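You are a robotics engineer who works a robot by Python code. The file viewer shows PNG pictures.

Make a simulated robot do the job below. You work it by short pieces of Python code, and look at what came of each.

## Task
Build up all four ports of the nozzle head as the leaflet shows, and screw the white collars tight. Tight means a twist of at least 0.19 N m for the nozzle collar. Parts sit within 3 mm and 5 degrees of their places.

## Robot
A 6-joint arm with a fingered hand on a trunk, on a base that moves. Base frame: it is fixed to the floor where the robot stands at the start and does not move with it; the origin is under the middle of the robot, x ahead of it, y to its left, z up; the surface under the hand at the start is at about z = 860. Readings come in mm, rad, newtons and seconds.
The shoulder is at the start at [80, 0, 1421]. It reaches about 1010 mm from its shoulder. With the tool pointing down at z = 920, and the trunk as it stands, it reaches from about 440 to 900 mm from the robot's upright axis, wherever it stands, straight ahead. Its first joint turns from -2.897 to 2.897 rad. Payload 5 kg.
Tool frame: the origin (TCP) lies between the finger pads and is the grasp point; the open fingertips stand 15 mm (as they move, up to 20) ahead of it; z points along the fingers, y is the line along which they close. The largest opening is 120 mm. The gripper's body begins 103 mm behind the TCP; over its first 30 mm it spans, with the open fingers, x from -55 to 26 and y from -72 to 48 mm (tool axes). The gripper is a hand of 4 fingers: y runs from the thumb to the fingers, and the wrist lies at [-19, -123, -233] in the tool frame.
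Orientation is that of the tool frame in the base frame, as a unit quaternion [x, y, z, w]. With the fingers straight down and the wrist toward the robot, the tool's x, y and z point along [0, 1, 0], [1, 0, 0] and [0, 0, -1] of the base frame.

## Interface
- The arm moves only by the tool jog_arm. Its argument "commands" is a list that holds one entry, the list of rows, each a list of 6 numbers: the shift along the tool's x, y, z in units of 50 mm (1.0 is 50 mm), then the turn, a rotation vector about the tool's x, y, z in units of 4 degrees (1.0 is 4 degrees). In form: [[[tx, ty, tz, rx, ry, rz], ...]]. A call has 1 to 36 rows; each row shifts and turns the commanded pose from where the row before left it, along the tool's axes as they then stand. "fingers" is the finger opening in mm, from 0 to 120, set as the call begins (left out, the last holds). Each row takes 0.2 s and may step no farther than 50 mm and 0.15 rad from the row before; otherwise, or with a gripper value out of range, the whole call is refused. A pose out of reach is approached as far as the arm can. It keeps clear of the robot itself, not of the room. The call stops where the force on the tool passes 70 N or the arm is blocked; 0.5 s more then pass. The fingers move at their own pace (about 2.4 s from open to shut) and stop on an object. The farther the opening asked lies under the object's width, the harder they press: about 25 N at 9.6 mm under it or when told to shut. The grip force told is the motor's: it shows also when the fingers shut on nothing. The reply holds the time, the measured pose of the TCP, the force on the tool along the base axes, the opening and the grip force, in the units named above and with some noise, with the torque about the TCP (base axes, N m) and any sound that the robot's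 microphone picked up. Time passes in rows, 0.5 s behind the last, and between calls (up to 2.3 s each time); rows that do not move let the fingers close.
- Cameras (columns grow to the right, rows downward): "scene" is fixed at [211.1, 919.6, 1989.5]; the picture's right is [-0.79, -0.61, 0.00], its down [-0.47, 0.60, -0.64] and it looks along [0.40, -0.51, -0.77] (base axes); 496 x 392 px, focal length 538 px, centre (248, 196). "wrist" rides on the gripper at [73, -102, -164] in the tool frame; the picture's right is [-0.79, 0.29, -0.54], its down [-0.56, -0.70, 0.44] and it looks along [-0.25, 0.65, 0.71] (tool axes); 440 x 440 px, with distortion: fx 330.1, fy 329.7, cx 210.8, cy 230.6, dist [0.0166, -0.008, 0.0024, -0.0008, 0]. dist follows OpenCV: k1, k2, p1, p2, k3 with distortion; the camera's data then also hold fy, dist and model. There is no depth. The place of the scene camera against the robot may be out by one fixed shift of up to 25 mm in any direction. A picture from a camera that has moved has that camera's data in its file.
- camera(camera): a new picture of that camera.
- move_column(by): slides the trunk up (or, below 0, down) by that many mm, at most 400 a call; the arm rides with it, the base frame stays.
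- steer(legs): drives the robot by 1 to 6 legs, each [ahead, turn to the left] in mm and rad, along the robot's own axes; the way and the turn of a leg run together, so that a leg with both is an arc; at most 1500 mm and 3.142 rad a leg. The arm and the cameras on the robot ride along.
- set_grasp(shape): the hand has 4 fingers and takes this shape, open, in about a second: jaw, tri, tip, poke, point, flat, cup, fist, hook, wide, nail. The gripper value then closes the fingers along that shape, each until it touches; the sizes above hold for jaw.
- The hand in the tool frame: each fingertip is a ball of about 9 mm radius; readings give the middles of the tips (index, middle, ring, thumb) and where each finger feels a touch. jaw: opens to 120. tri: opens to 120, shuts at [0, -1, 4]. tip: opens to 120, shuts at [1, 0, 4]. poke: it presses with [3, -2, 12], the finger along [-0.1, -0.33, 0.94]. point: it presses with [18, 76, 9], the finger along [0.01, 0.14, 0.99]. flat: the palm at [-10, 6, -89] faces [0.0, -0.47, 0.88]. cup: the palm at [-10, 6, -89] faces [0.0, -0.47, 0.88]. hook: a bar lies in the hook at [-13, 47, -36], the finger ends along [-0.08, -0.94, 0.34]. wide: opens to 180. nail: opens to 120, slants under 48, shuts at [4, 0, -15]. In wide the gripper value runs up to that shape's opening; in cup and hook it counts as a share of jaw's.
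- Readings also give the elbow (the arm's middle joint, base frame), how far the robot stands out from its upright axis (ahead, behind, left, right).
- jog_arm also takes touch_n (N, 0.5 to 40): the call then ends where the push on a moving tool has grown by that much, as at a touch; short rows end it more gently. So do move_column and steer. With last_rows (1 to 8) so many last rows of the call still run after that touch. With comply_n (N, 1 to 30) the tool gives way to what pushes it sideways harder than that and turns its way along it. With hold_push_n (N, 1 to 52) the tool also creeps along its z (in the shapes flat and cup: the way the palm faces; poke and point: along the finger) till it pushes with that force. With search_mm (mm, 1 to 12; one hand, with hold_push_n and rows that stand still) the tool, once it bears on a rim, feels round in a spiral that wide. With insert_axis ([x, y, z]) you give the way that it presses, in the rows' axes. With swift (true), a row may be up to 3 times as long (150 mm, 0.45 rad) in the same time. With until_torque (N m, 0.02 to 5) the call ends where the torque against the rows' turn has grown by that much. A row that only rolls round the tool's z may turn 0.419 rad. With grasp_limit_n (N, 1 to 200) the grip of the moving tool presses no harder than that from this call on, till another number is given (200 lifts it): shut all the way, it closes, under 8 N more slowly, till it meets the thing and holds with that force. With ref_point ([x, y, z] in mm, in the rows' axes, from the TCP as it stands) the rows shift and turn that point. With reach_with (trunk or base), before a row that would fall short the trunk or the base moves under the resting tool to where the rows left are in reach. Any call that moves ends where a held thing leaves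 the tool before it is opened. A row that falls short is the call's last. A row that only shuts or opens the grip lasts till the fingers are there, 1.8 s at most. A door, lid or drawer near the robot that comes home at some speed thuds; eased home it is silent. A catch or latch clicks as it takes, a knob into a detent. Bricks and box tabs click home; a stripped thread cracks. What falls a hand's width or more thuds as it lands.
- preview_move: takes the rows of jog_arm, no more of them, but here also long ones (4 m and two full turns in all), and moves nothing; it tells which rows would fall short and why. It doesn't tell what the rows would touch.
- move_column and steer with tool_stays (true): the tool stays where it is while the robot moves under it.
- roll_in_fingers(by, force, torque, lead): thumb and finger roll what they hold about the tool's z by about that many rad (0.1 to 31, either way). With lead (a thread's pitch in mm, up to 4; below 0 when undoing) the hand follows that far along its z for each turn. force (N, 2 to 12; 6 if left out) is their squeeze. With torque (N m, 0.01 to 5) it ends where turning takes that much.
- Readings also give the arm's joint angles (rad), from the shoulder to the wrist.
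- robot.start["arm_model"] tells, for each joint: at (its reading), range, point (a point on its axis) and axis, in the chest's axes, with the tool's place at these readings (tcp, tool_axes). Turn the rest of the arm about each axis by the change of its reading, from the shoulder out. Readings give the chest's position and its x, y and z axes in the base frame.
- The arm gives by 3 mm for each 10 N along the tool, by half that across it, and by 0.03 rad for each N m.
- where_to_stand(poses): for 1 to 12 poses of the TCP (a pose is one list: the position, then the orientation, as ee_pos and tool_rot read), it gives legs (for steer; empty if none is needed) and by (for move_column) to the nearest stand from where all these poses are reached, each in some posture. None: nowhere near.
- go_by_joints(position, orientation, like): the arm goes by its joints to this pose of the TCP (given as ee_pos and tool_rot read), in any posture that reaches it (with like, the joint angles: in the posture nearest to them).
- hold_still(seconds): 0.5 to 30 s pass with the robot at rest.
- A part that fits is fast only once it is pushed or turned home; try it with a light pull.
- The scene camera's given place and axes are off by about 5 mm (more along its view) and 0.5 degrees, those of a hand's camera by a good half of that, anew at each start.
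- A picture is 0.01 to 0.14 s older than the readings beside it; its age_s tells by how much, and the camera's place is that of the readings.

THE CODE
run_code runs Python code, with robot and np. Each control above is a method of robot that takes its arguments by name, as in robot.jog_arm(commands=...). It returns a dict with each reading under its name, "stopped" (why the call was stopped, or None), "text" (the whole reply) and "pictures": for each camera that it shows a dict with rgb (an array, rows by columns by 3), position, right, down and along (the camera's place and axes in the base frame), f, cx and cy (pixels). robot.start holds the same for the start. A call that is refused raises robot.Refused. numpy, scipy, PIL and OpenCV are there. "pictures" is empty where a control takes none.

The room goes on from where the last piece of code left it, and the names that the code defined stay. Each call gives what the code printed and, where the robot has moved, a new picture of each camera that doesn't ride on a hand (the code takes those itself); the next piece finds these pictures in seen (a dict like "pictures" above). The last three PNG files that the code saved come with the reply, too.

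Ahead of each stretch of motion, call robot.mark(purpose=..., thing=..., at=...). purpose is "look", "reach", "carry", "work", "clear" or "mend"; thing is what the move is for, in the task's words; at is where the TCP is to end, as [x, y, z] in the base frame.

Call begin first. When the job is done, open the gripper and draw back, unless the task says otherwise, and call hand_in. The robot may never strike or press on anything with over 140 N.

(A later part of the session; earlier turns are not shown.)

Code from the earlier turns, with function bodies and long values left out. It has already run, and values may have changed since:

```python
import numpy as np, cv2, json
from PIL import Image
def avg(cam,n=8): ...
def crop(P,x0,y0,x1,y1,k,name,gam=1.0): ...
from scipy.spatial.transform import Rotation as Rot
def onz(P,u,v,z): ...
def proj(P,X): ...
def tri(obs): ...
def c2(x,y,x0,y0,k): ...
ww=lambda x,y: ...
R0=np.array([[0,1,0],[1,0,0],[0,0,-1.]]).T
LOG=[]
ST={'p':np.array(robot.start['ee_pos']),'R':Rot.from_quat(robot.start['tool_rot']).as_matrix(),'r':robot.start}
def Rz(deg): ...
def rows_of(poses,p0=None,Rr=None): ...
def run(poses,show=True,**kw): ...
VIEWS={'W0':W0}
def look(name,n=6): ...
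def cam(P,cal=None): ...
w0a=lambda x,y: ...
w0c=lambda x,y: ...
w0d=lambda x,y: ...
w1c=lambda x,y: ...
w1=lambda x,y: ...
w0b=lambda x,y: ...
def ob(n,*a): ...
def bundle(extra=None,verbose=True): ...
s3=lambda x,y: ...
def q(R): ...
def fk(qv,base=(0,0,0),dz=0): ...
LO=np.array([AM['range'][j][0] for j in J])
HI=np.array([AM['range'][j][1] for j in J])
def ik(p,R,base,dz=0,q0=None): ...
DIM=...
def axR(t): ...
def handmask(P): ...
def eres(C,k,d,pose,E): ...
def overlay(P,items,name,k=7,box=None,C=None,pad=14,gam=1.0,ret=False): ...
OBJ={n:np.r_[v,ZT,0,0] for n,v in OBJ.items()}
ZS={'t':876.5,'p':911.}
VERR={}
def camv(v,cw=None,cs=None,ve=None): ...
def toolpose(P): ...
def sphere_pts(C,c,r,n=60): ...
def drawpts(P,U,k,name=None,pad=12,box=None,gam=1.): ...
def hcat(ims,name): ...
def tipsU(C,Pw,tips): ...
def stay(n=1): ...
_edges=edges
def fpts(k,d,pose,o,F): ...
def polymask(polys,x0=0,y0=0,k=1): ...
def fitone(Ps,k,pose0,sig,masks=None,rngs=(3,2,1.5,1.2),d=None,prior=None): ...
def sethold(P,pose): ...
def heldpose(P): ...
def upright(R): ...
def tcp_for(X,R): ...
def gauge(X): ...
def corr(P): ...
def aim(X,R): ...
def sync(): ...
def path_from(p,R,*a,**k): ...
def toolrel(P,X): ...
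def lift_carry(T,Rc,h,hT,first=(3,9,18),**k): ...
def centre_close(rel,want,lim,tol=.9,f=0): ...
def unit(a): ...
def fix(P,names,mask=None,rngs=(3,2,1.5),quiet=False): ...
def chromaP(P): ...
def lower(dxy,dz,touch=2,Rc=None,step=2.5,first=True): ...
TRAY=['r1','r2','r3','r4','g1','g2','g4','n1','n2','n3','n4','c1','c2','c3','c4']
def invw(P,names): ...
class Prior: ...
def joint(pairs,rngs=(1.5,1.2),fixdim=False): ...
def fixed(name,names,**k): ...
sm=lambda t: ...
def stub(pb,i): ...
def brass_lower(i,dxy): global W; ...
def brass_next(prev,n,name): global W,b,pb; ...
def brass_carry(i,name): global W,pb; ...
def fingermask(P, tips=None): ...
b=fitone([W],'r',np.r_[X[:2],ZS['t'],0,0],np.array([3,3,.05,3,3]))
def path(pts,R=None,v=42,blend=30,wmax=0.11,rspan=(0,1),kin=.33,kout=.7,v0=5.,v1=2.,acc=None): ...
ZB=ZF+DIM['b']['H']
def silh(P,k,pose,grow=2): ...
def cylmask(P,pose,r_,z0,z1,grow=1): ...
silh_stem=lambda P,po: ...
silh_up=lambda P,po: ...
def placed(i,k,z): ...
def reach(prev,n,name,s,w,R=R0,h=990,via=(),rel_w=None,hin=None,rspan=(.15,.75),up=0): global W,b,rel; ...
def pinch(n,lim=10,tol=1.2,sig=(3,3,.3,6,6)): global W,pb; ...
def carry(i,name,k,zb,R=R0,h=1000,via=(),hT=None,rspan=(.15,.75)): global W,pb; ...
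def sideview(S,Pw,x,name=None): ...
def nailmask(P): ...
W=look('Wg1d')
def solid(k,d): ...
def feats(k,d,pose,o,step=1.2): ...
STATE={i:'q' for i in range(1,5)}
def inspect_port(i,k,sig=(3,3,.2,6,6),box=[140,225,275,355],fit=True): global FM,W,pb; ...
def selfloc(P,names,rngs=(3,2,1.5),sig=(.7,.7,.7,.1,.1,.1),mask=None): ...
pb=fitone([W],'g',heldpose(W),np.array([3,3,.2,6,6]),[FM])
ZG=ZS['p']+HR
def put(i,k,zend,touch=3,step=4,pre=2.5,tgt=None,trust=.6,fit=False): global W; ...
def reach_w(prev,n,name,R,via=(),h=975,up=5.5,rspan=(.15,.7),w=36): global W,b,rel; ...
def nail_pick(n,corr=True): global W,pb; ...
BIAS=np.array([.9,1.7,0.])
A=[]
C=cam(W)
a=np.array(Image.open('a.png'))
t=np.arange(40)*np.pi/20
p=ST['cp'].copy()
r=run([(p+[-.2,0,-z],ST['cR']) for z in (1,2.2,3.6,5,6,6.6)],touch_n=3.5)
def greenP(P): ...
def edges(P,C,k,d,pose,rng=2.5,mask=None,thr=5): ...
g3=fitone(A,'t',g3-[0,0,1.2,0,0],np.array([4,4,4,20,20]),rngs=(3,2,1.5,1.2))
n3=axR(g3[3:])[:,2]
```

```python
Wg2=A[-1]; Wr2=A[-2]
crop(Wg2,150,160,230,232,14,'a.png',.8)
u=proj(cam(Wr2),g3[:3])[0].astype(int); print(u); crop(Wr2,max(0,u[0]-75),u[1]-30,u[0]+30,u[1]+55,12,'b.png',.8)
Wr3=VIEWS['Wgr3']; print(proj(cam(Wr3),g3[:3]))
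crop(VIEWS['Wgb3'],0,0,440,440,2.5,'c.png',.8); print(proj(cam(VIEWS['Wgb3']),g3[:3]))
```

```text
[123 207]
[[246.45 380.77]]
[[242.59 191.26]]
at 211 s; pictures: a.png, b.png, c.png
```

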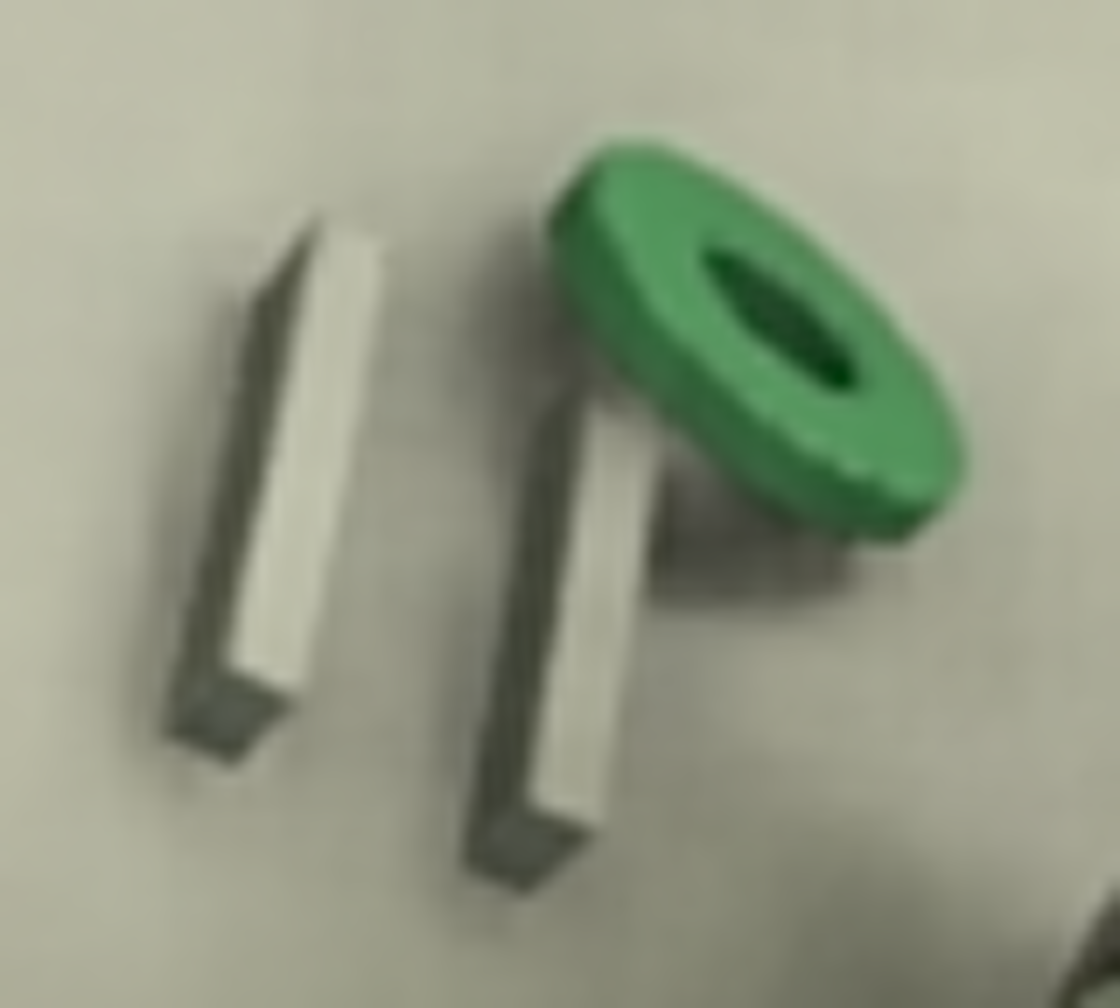

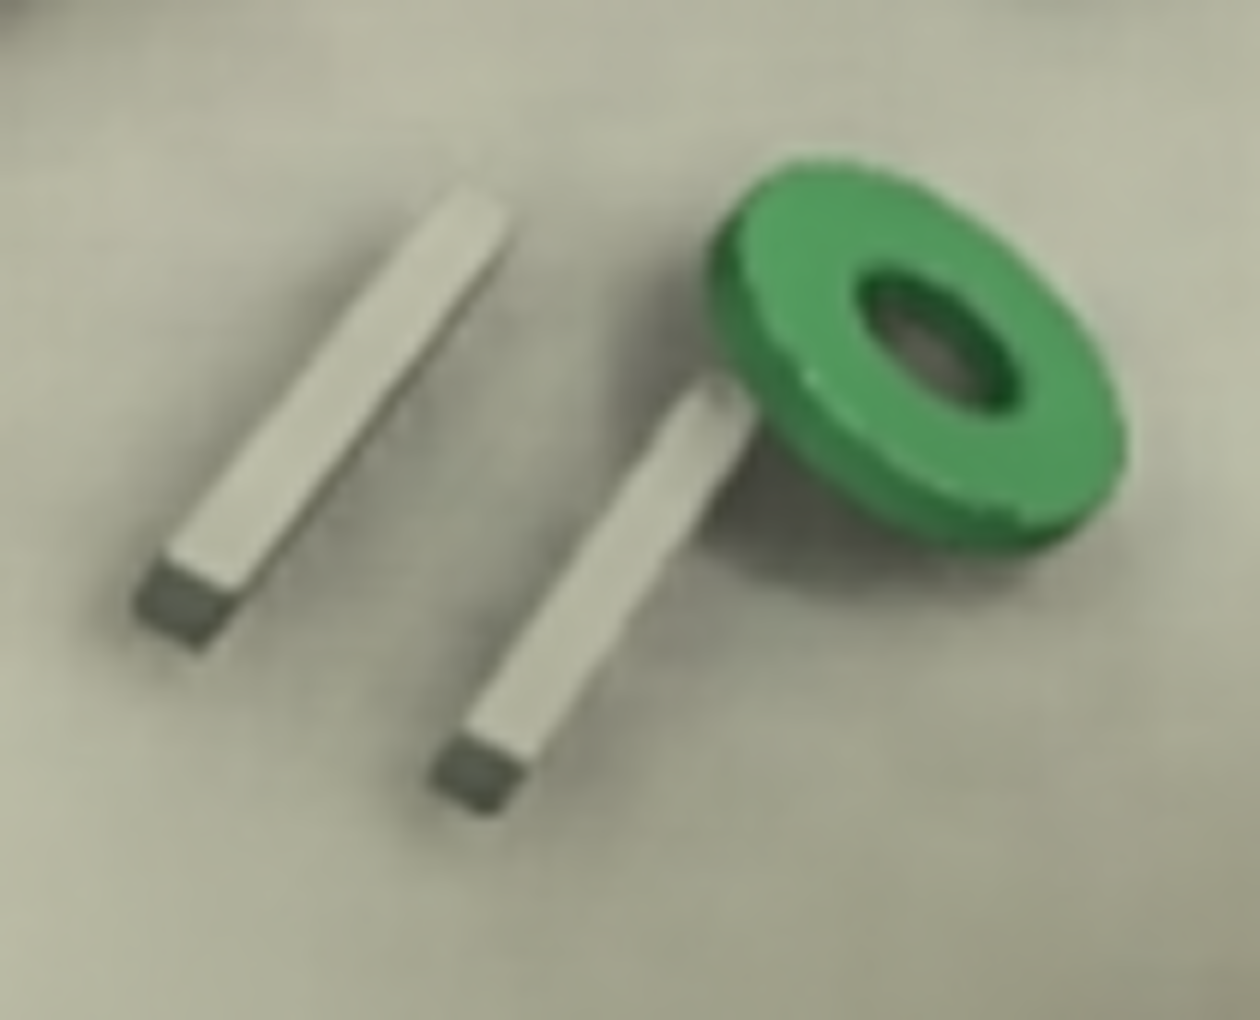

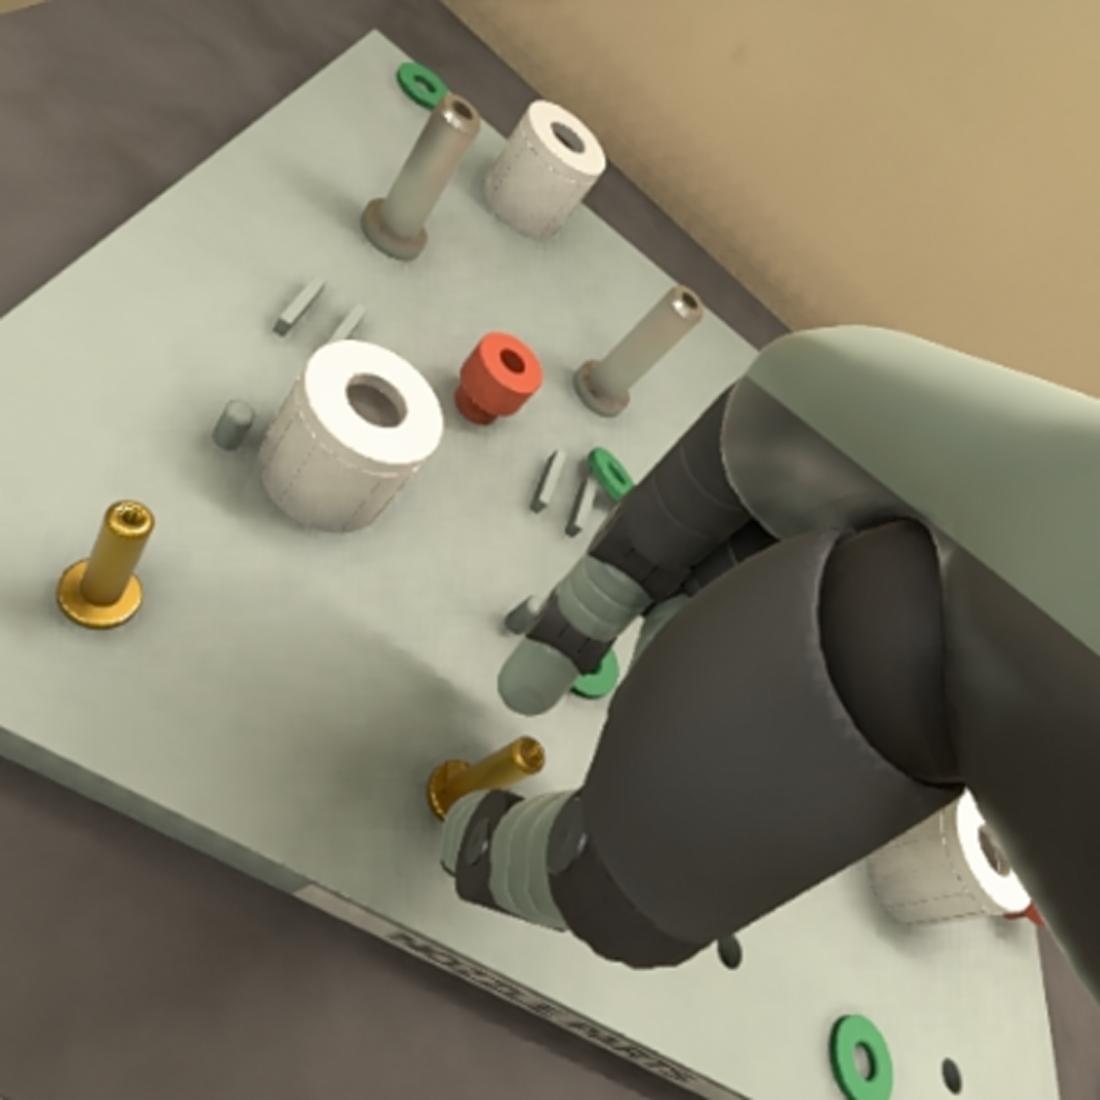

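```python
ga=lambda x,y:c2(x,y,150,160,14); gb=lambda x,y:c2(x,y,48,177,12); Ca,Cb=cam(Wg2),cam(Wr2)
for n,a,b_ in [('r2 near L',(225,665),(163,553)),('r2 near R',(300,695),(240,597)),('r1 near L',(527,803),(463,728)),('r1 near R',(601,830),(531,768)),('r2 far L',(318,215),(460,180)),('r2 far R',(385,240),(516,210)),('r1 foot',(522,895),(487,820))]:
    print(n,*tri([(Ca,*ga(*a)),(Cb,*gb(*b_))]))
Cc=cam(VIEWS['Wgb3']); print('corner',onz(Cc,*w1(376,29),ZS['t']),onz(Cc,*w1(750,345),ZS['t']),onz(Cc,*w1(0,315),ZS['t']))
base=(168.6,286.5,.0147)
for p_,y in [([819,468,878],-35),([819,468,878],-50),([819,468,878],-70),([819,468,878],-90),([961,612,873],30),([961,612,873],20),([961,612,975],30)]:
    x,e=ik(np.array(p_,float),Rz(y),base); print(p_,y,x,round(e,1))
```

```text
r2 near L [784.62 490.81 884.16] [0.0, 0.0]
r2 near R [785.06 487.01 883.89] [0.1, 0.1]
r1 near L [785.34 475.31 883.84] [0.0, 0.0]
r1 near R [785.19 471.71 884.45] [0.1, 0.1]
r2 far L [812.37 491.78 883.89] [0.1, 0.1]
r2 far R [811.95 488.62 884.95] [0.1, 0.1]
r1 foot [785.34 472.01 877.64] [0.0, 0.0]
corner [978.73 647.83 878.19] [986.56 415.18 878.19] [727.26 639.56 878.19]
[819, 468, 878] -35 [-0.46  0.36  1.5  -0.56 -1.52  1.01] 0.0
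[819, 468, 878] -50 [-0.49  0.43  1.38 -0.63 -1.65  1.27] 0.0
[819, 468, 878] -70 [-0.5   0.55  1.19 -0.66 -1.8   1.6 ] 0.0
[819, 468, 878] -90 [-0.49  0.68  0.94 -0.59 -1.91  1.95] 0.0
[961, 612, 873] 30 [-0.37  0.84  0.63  0.12 -0.84 -0.19] 0.0
[961, 612, 873] 20 [-0.4   0.82  0.68 -0.05 -0.85  0.08] 0.0
[961, 612, 975] 30 [-0.37  0.82  0.98  0.09 -1.16 -0.15] 0.0
at 211 s; pictures: none, as the robot has not moved
```

```python
for z in (875,900,920,940,960,975):
    for y in (-70,-80,-90):
        x,e=ik(np.array([812,455,z],float),Rz(y),base); print(z,y,x,round(e,1))
R90=Rz(-90); p=ST['cp'].copy()
ps=path([np.r_[p[:2],972],[800,453,960],[800,453,890]],R90,blend=30,rspan=(.12,.88),wmax=.13)
print(len(ps)); print(robot.preview_move(commands=[rows_of(ps)])['text'])
```

```text
875 -70 [-0.49  0.51  1.24 -0.66 -1.81  1.58] 0.0
875 -80 [-0.48  0.57  1.13 -0.64 -1.87  1.75] 0.0
875 -90 [-0.48  0.64  1.01 -0.6  -1.93  1.92] 0.0
900 -70 [-0.49  0.52  1.3  -0.67 -1.86  1.54] 0.0
900 -80 [-0.48  0.58  1.2  -0.66 -1.93  1.71] 0.0
900 -90 [-0.48  0.64  1.09 -0.62 -1.99  1.88] 0.0
920 -70 [-0.49  0.53  1.35 -0.68 -1.9   1.5 ] 0.0
920 -80 [-0.48  0.59  1.25 -0.67 -1.97  1.67] 0.0
920 -90 [-0.48  0.64  1.13 -0.64 -2.01  1.84] 6.6
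940 -70 [-0.49  0.54  1.39 -0.69 -1.94  1.47] 0.0
940 -80 [-0.48  0.59  1.29 -0.68 -2.01  1.63] 1.4
940 -90 [-0.48  0.64  1.18 -0.66 -2.01  1.81] 17.7
960 -70 [-0.49  0.55  1.42 -0.71 -1.98  1.43] 0.0
960 -80 [-0.49  0.59  1.34 -0.71 -2.01  1.6 ] 11.3
960 -90 [-0.48  0.63  1.24 -0.69 -2.01  1.77] 28.3
975 -70 [-0.49  0.56  1.45 -0.72 -2.01  1.41] 0.5
975 -80 [-0.49  0.59  1.38 -0.72 -2.01  1.57] 18.3
975 -90 [-0.48  0.62  1.28 -0.71 -2.01  1.74] 35.7
23
would fall short: row 15, 16, 17 (row 15: joint 5 at its end (1 is at the shoulder); short by 23.0 mm and 0.087 rad; another posture of the arm reaches the last pose; with reach_with the robot looks for a place from which the rows are in reach)
fingertips at the last pose, as now bent (base frame): [[806.0, 435.0, 905.0], [790.0, 455.0, 954.0], [767.0, 458.0, 963.0], [805.0, 472.0, 906.0]]
at 211 s; pictures: scene
```

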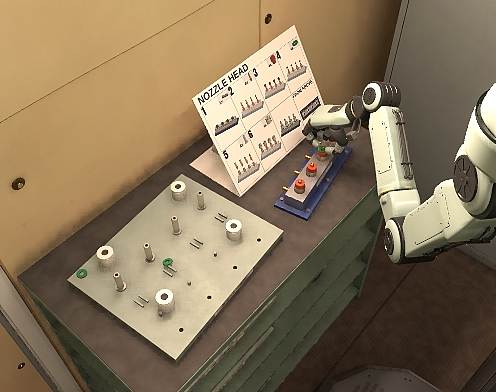

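```python
import inspect
S=avg('scene',8); Wn=avg('wrist',4)
Image.fromarray(np.clip(cv2.resize(S['rgb'],None,fx=3,fy=3,interpolation=cv2.INTER_CUBIC),0,255).astype(np.uint8)).save('s.png')
Image.fromarray(np.clip(cv2.resize(Wn['rgb'],None,fx=2.5,fy=2.5,interpolation=cv2.INTER_CUBIC),0,255).astype(np.uint8)).save('w.png')
print(ST['r']['text'])
```

```text
clock: 211.2
ee_pos: [707.3, -37.7, 934.0]
tool_rot: [0.709, 0.705, 0.003, 0.001]
contact_force: [-0.3, 0.6, 0.7]
moment: [-0.01, 0.03, -0.02]
width: 16.1
gripper_force: 2.7
shape: nail
fingertips: [[4.6, 15.9, -14.4], [-10.7, -4.1, -64.2], [-33.0, -6.9, -73.4], [3.8, -21.0, -16.2]]
touch: [[0.5, 10.0, -7.6], -, -, [4.8, -14.1, -7.5]]
joint angles: [0.815, 0.305, 0.0, 1.747, 0.449, -1.564, -0.682]
elbow: [362.1, 174.2, 1042.5]
joints allow a turn about the tool's z of: [2.094, -1.047]
trunk travel left (down, up): [-700.0, 140.0]
robot x, y, heading: [170.0, 286.3, 0.017]
stands out: [601.0, 296.0, 338.0, 404.0]
chest position: [168.7, 286.3, 1420.5]
chest axes: [[0.9999, 0.0147, 0.0], [-0.0147, 0.9999, 0.0002], [0.0, -0.0002, 1.0]]
at 211 s; pictures: s.png, w.png
```

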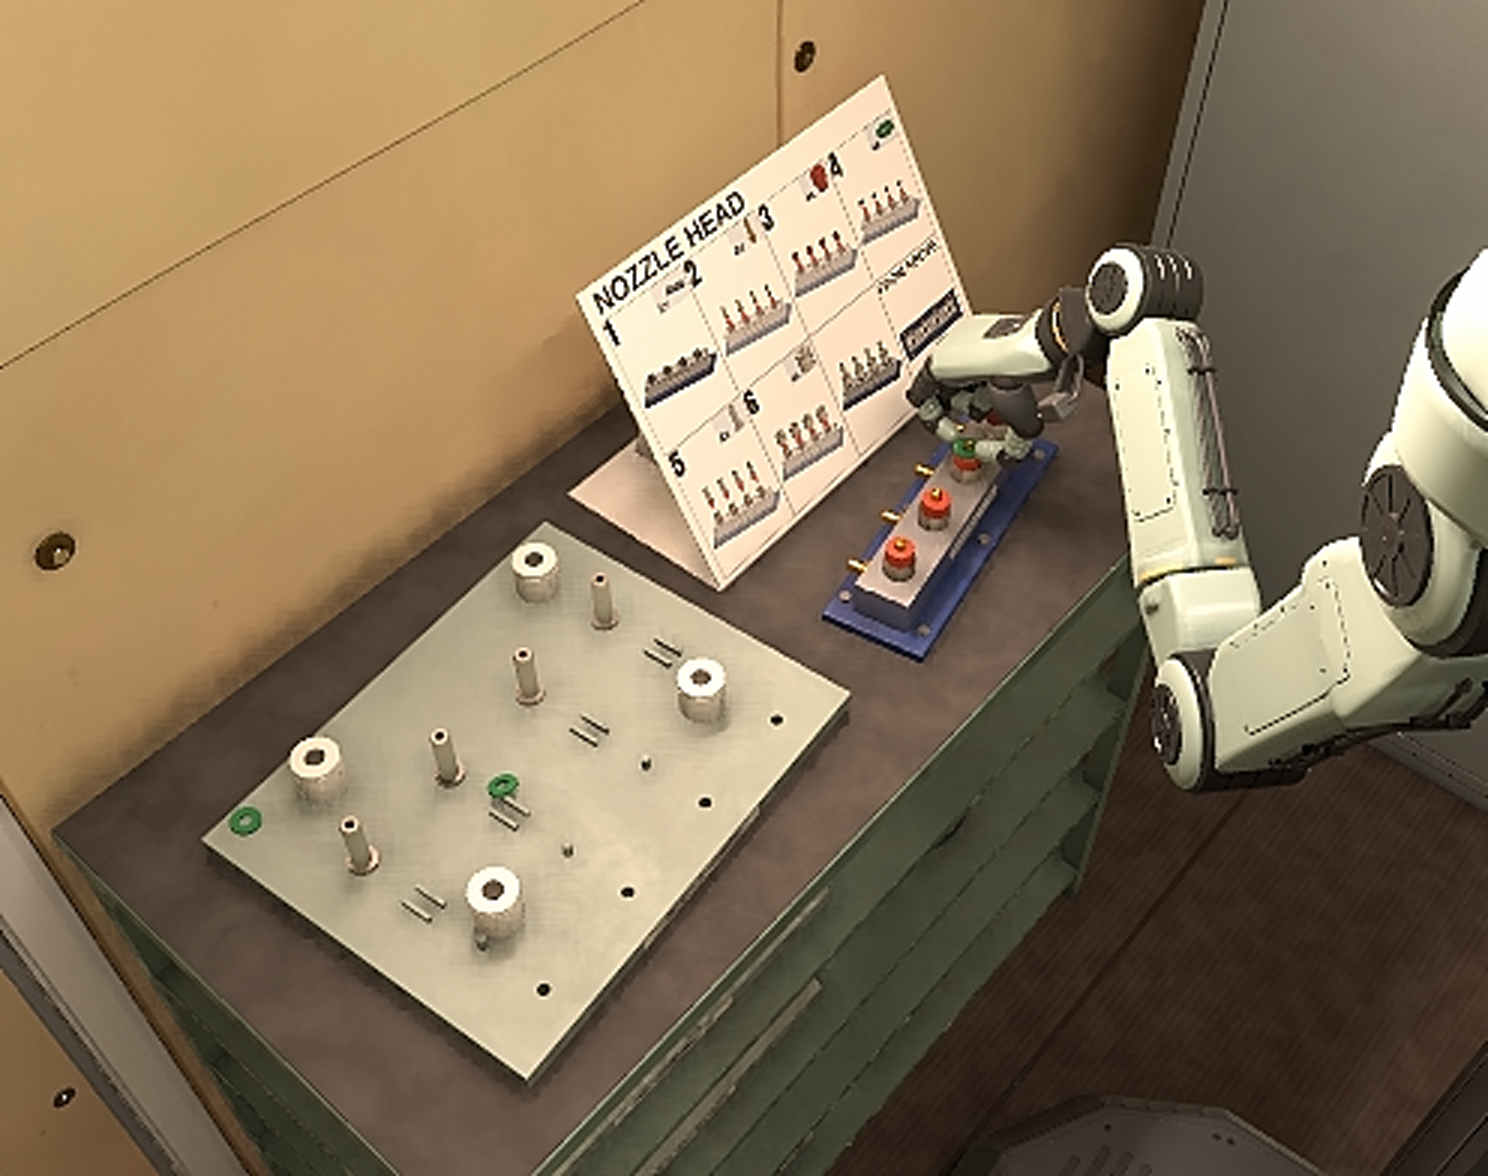

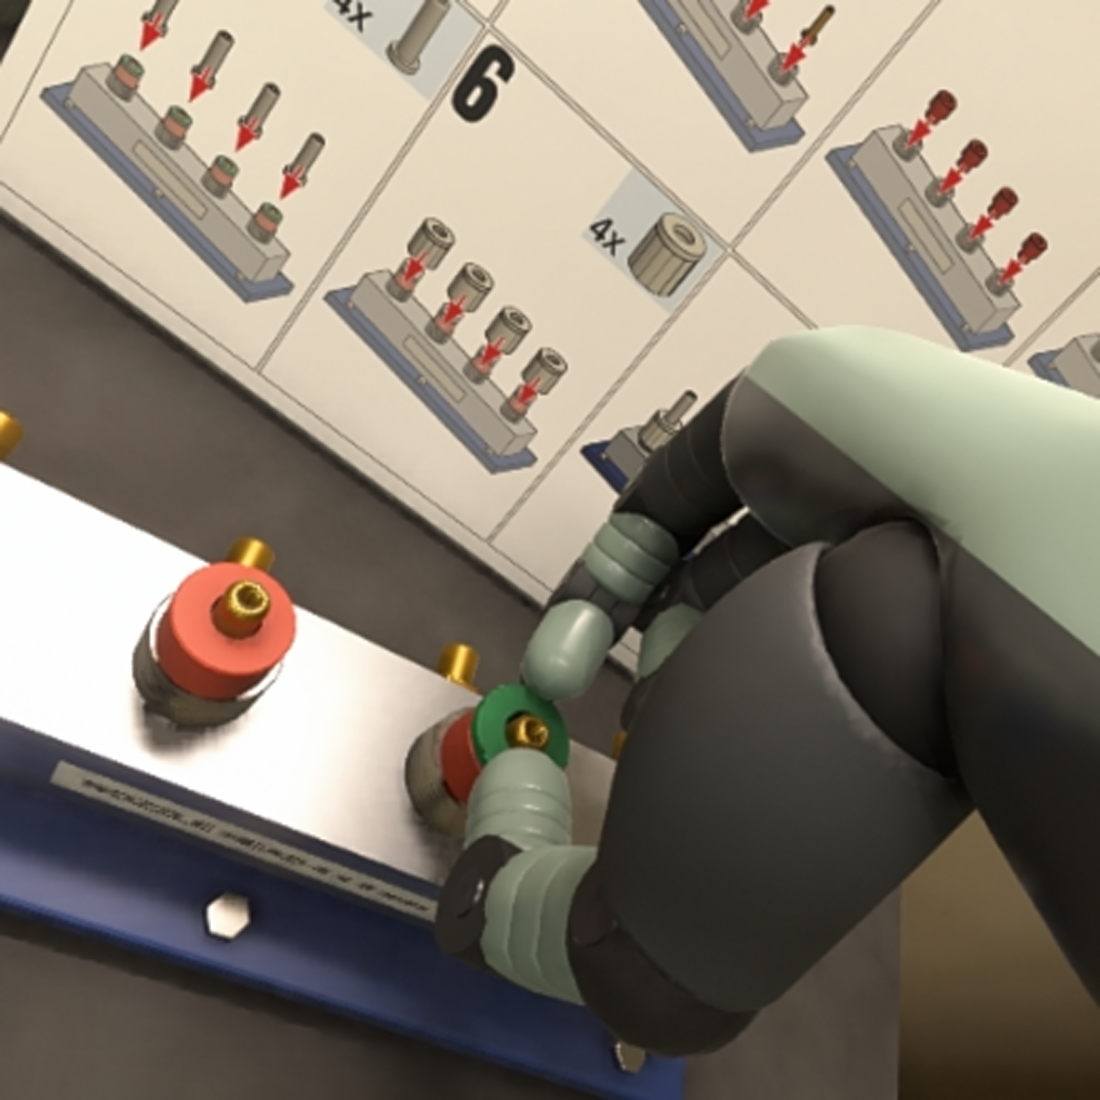

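```python
for L in LOG[::-1]:
    if L.get('shape')=='nail' and 30<L['width']<40: print(L['width'],L['fingertips']); TH=np.array(L['fingertips'][3]); break
R90=Rz(-90); print(R90)
Tn=np.r_[np.array([802.5,482.3])-(R90@TH)[:2], 892-4.7]; print(Tn)
def with_yaw(poses,y0,y1,fn):
    return [(p,Rz(y0+(y1-y0)*fn(i,p))) for i,(p,_) in enumerate(poses)]
p=ST['cp'].copy()
ps=path([np.r_[p[:2],972],np.r_[Tn[:2]+BIAS[:2],962],Tn+BIAS],None,blend=35)
def yawf(q):
    a=np.clip((q[1]+20)/(Tn[1]+20),0,1)*72
    if q[1]>Tn[1]-40: a+=np.clip((962-q[2])/(962-897),0,1)*18
    return -a
Rs=ST['cR']; out=[]
for q,_ in ps:
    y=yawf(q); f=min(1,-y/30)
    Rb=Rot.from_rotvec(Rot.from_matrix(Rs@R0.T).as_rotvec()*(1-f)).as_matrix()
    out.append((q,Rz(y)@R0.T@Rb@R0))
rows=np.array(rows_of(out)); print(len(out)); 
for (q,R),rw in zip(out,rows): print(q,round(yawf(q),1),np.linalg.norm(rw[3:])*4)
print(robot.preview_move(commands=[rows.tolist()])['text'])
```

```text
36.0 [[2.5, 27.0, -15.2], [-11.5, -3.0, -56.1], [-32.3, -7.9, -66.3], [2.9, -28.1, -17.0]]
[[ 1.  0.  0.]
 [ 0. -1.  0.]
 [ 0.  0. -1.]]
[799.6 454.2 887.3]
22
[707.56 -35.77 940.5 ] -0.0 1.3793457181406746e-33
[707.56 -35.77 949.  ] -0.0 0.0
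[708.12 -32.8  962.76] -0.0 0.0
[712.29 -10.77 971.05] -1.4 1.401209070286694
[720.04  30.25 970.66] -7.6 6.228385713974569
[727.84  71.51 969.82] -13.9 6.264843216444853
[735.64 112.77 968.98] -20.2 6.2648432164448495
[743.44 154.03 968.14] -26.4 6.264843216444854
[751.24 195.29 967.3 ] -32.7 6.264843216444849
[759.04 236.55 966.46] -39.0 6.264843216444847
[766.84 277.82 965.62] -45.2 6.2648432164448575
[774.64 319.08 964.78] -51.5 6.2648432164448495
[782.44 360.34 963.94] -57.7 6.264843216444845
[790.24 401.6  963.1 ] -64.0 6.26484321644486
[797.65 440.83 958.22] -71.0 7.00295903347438
[800.35 455.09 936.45] -79.1 8.05858916740831
[800.5  455.9  918.26] -84.1 5.036640230011159
[800.5  455.9  906.05] -87.5 3.3835241092345183
[800.5  455.9  897.86] -89.8 2.2669611531871463
[800.5  455.9  892.38] -90.0 0.23814257441955256
[800.5 455.9 888.7] -90.0 0.0
[800.5 455.9 887.3] -90.0 0.0
would fall short: row 16 (row 16: joint 5 at its end (1 is at the shoulder); short by 7.0 mm and 0.052 rad; another posture of the arm reaches the last pose; with reach_with the robot looks for a place from which the rows are in reach)
fingertips at the last pose, as now bent (base frame): [[806.0, 437.0, 902.0], [790.0, 457.0, 951.0], [768.0, 461.0, 960.0], [805.0, 474.0, 903.0]]
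at 211 s; pictures: scene
```

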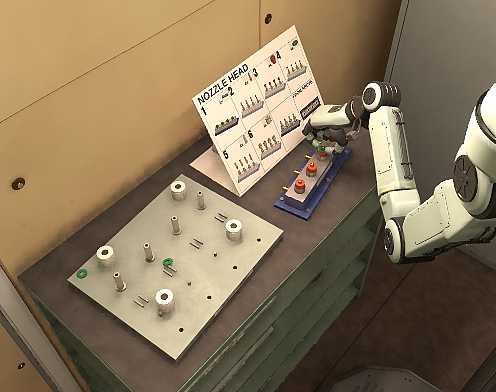

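```python
base=(170,286.3,.017); print(LO,HI)
for dz in (0,60,120):
  for z in (880,900,935,965):
    print(dz,z,[ (y,np.round(ik(np.array([805,456,z]),Rz(y),base,dz)[0][[4]],2).tolist(),round(ik(np.array([805,456,z]),Rz(y),base,dz)[1],1)) for y in (-60,-70,-80,-90)])
print(ik(np.array([805,456,880]),Rz(-90),base))
```

```text
[-2.86 -1.15  0.03 -2.86 -2.01 -3.  ] [2.86 2.16 2.57 2.86 2.01 3.  ]
0 880 [(-60, [-1.76], np.float64(0.0)), (-70, [-1.83], np.float64(0.0)), (-80, [-1.9], np.float64(0.0)), (-90, [-1.96], np.float64(0.0))]
0 900 [(-60, [-1.8], np.float64(0.0)), (-70, [-1.88], np.float64(0.0)), (-80, [-1.95], np.float64(0.0)), (-90, [-2.01], np.float64(0.0))]
0 935 [(-60, [-1.87], np.float64(0.0)), (-70, [-1.95], np.float64(0.0)), (-80, [-2.01], np.float64(3.0)), (-90, [-2.01], np.float64(19.5))]
0 965 [(-60, [-1.93], np.float64(0.0)), (-70, [-2.01], np.float64(0.0)), (-80, [-2.01], np.float64(17.4)), (-90, [-2.01], np.float64(34.9))]
60 880 [(-60, [-1.62], np.float64(0.0)), (-70, [-1.69], np.float64(0.0)), (-80, [-1.76], np.float64(0.0)), (-90, [-1.8], np.float64(0.0))]
60 900 [(-60, [-1.67], np.float64(0.0)), (-70, [-1.74], np.float64(0.0)), (-80, [-1.81], np.float64(0.0)), (-90, [-1.86], np.float64(0.0))]
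60 935 [(-60, [-1.75], np.float64(0.0)), (-70, [-1.82], np.float64(0.0)), (-80, [-1.89], np.float64(0.0)), (-90, [-1.95], np.float64(0.0))]
60 965 [(-60, [-1.81], np.float64(0.0)), (-70, [-1.89], np.float64(0.0)), (-80, [-1.96], np.float64(0.0)), (-90, [-2.01], np.float64(2.6))]
120 880 [(-60, [-1.47], np.float64(0.0)), (-70, [-1.53], np.float64(0.0)), (-80, [-1.57], np.float64(0.0)), (-90, [-1.56], np.float64(0.0))]
120 900 [(-60, [-1.52], np.float64(0.0)), (-70, [-1.59], np.float64(0.0)), (-80, [-1.64], np.float64(0.0)), (-90, [-1.66], np.float64(0.0))]
120 935 [(-60, [-1.61], np.float64(0.0)), (-70, [-1.68], np.float64(0.0)), (-80, [-1.74], np.float64(0.0)), (-90, [-1.78], np.float64(0.0))]
120 965 [(-60, [-1.68], np.float64(0.0)), (-70, [-1.76], np.float64(0.0)), (-80, [-1.82], np.float64(0.0)), (-90, [-1.87], np.float64(0.0))]
(array([-0.48,  0.62,  1.07, -0.61, -1.96,  1.91]), np.float64(3.6112088288546056e-13))
at 211 s; pictures: none, as the robot has not moved
```

```python
def mk(ps,yawf):
    Rs=ST['cR']; y0=np.degrees(np.arctan2(Rs[1,1],Rs[0,1])); E=Rot.from_matrix(Rs@Rz(y0).T).as_rotvec(); out=[]
    for i,(q,_) in enumerate(ps):
        f=np.clip((i-2)/5,0,1); out.append((q,Rot.from_rotvec(E*(1-f)).as_matrix()@Rz(yawf(q))))
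    return out
def yawf(q):
    a=np.clip((q[1]+20)/(Tn[1]+20),0,1)*65
    if q[1]>Tn[1]-40: a+=np.clip((962-q[2])/(962-887.5),0,1)*25
    return -a
out=mk(ps,yawf); rows=rows_of(out)
print(robot.preview_move(commands=[rows])['text'])
out2=out+[(out[-1][0]+[18,10,-12],out[-1][1])]
print(robot.preview_move(commands=[rows_of(out2)])['text'])
for dz in (0,40,60):
    print(dz,ik(np.array([965,612,873.]),Rz(28),base,dz))
```

```text
every row is in reach
fingertips at the last pose, as now bent (base frame): [[806.0, 437.0, 902.0], [790.0, 458.0, 951.0], [768.0, 461.0, 960.0], [805.0, 474.0, 903.0]]
every row is in reach
fingertips at the last pose, as now bent (base frame): [[824.0, 447.0, 890.0], [808.0, 467.0, 939.0], [786.0, 471.0, 948.0], [824.0, 484.0, 891.0]]
0 (array([-0.37,  0.85,  0.62,  0.08, -0.83, -0.14]), np.float64(3.434878326300084e-13))
40 (array([-0.37,  0.98,  0.21,  0.12, -0.55, -0.18]), np.float64(1.744623369774684))
60 (array([-0.37,  0.95,  0.21,  0.12, -0.5 , -0.18]), np.float64(9.603483708085328))
at 211 s; pictures: scene
```

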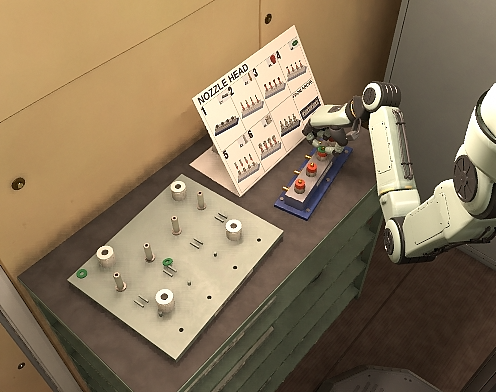

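```python
STATE[3]='w'
robot.mark(purpose='clear',thing='green washer on port 3',at=(ST['cp']+[0,0,35]).tolist())
r=run(stay(1),fingers=36)
Tn[2]=888.5
p=ST['cp'].copy(); ps=path([np.r_[p[:2],972],np.r_[Tn[:2]+BIAS[:2],962],Tn+BIAS],None,blend=35)
def yawf(q):
    a=np.clip((q[1]+20)/(Tn[1]+20),0,1)*65
    if q[1]>Tn[1]-40: a+=np.clip((962-q[2])/(962-888.6),0,1)*25
    return -a
robot.mark(purpose='reach',thing='green washer that lies tilted on a rail',at=Tn.tolist())
r=run(mk(ps,yawf))
W=look('Wn3'); W['mask']=nailmask(W); fix(W,invw(W,TRAY))
print(toolpose(W)[0],r['fingertips'])
b=fitone([W],'t',g3,np.array([2,2,1,3,3]))
hcat([overlay(W,[('t',b)],None,5,[100,200,280,400],gam=.7,ret=True),overlay(W,[('t',b)],None,1000/440,[0,0,440,440],gam=.7,ret=True)[:1000]],'a.png')
```

```text
t 212.5 p [707.2, -37.5, 933.8] rv [ 0.16 -0.32 -0.32] F [-0.4, 0.4, 0.5] M [0.03, 0.0, 0.01] w 35.0 g 0.0 stop: None
    mean force: [0.1, 0.05, 0.17] | joints allow a turn about the tool's z of: [2.094, -1.047]
    cmd-meas [0.36 1.73 1.7 ] [-0.16  0.32  0.32]
Traceback (most recent call last):
  File "code87", line 11, in <module>
    r=run(mk(ps,yawf))
  File "code4", line 37, in run
    r=robot.jog_arm(commands=[rows_of(poses)],**kw); ST['cp'],ST['cR']=poses[-1][0].copy(),poses[-1][1].copy()
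Refused: row 16 steps farther than a row can; nothing moved
at 213 s; pictures: scene
```

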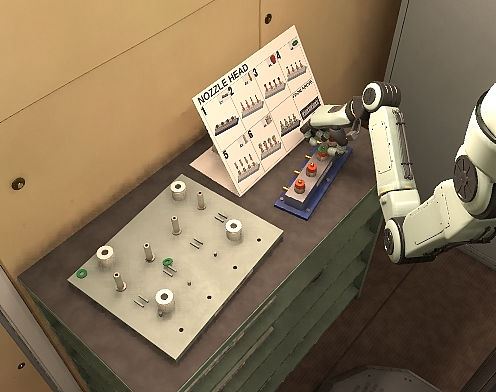

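```python
def split(poses,amax=.135,dmax=46):
    out=[]; p,R=ST['cp'],ST['cR']
    for q,Q in poses:
        rv=Rot.from_matrix(R.T@Q).as_rotvec(); n=int(np.ceil(max(np.linalg.norm(rv)/amax,np.linalg.norm(q-p)/dmax,1e-9)))
        for i in range(1,n+1): out.append((p+(q-p)*i/n,R@Rot.from_rotvec(rv*i/n).as_matrix()))
        p,R=q,Q
    return out
o=split(mk(ps,yawf)); t=robot.preview_move(commands=[rows_of(o)])['text']; print(t); assert t.startswith('every')
r=run(o)
W=look('Wn3'); W['mask']=nailmask(W); fix(W,invw(W,TRAY))
print(toolpose(W)[0],r['fingertips'])
b=fitone([W],'t',g3,np.array([2,2,1,3,3]))
hcat([overlay(W,[('t',b)],None,5,[100,200,280,400],gam=.7,ret=True),np.clip(cv2.resize(W['rgb'],(1000,1000),interpolation=cv2.INTER_CUBIC),0,255).astype(np.uint8)],'a.png')
```

```text
every row is in reach
fingertips at the last pose, as now bent (base frame): [[804.0, 426.0, 903.0], [790.0, 458.0, 945.0], [768.0, 463.0, 955.0], [803.0, 481.0, 905.0]]
t 217.4 p [800.8, 454.4, 888.4] rv [ -0.18  -0.18 -90.11] F [-0.5, 0.3, 0.5] M [-0.01, 0.01, 0.03] w 35.2 g 0.1 stop: None
    joints allow a turn about the tool's z of: [0.0, -4.363]
    cmd-meas [-0.3  1.5  0.1] [0.23 0.   0.11]
reported [801.64 454.59 887.72] true-reported [-0.06 -0.23  0.42] rot [-0.04 -0.01 -0.  ] [('n1', 72), ('n2', 52), ('n3', 34), ('c3', 115)] med 0.63
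[801.58 454.36 888.14] [[2.1, 25.9, -14.4], [-11.5, -3.9, -56.2], [-32.6, -9.5, -64.7], [2.1, -27.7, -16.0]]
t pose [822.14 467.98 881.49   7.54  18.82] sd [0.23 0.4  0.72 0.97 1.26] n [87] med [0.13]
at 217 s; pictures: scene, a.png
```

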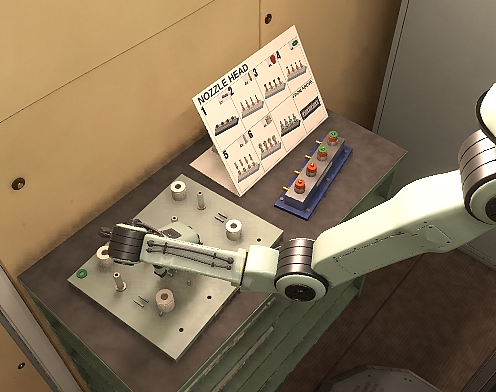

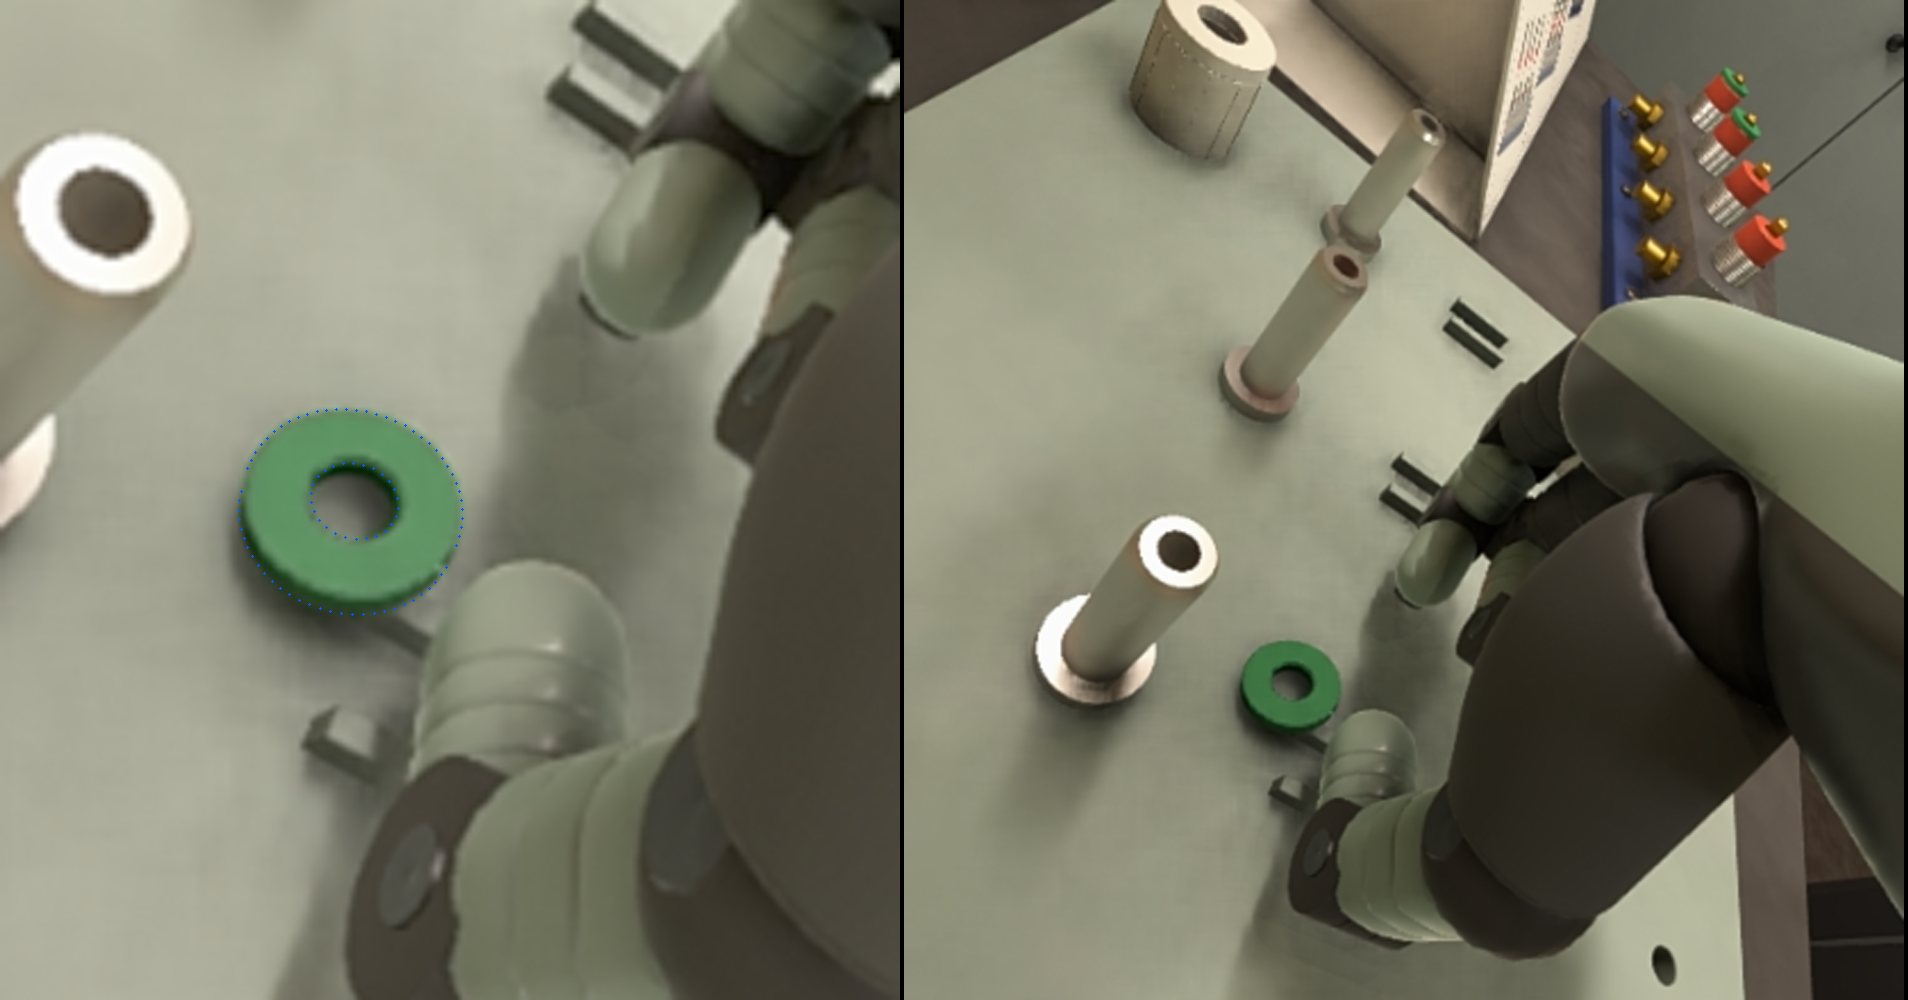

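```python
fix(W,['n1','n2','n3','c3','q1','q2','w3','w4'],rngs=(6,4,3,2,1.5))
print(toolpose(W)[0])
a=overlay(W,[(n[0],OBJ[n]) for n in ['n1','n2','n3','c3','q1','q2','w3','w4']],None,4,[0,0,440,400],gam=.7,ret=True)
C=cam(W)
for X in [(812.5,472.7,884.1),(812.5,476,884.1),(812.5,487,884.1),(812.5,492,884.1),(812.5,492,878.2)]:
    u,v=proj(C,np.array(X))[0]; cv2.circle(a,(int((u+.5)*4),int((v+.5)*4)),3,(255,0,0),-1)
Image.fromarray(a).save('a.png')
```

```text
reported [801.64 454.59 887.72] true-reported [-3.26 -0.38  1.07] rot [ 0.04  0.09 -0.07] [('n1', 137), ('n2', 136), ('n3', 131), ('c3', 179), ('q1', 170), ('q2', 163), ('w3', 193), ('w4', 190)] med 0.24
[798.37 454.22 888.79]
at 217 s; pictures: a.png
```

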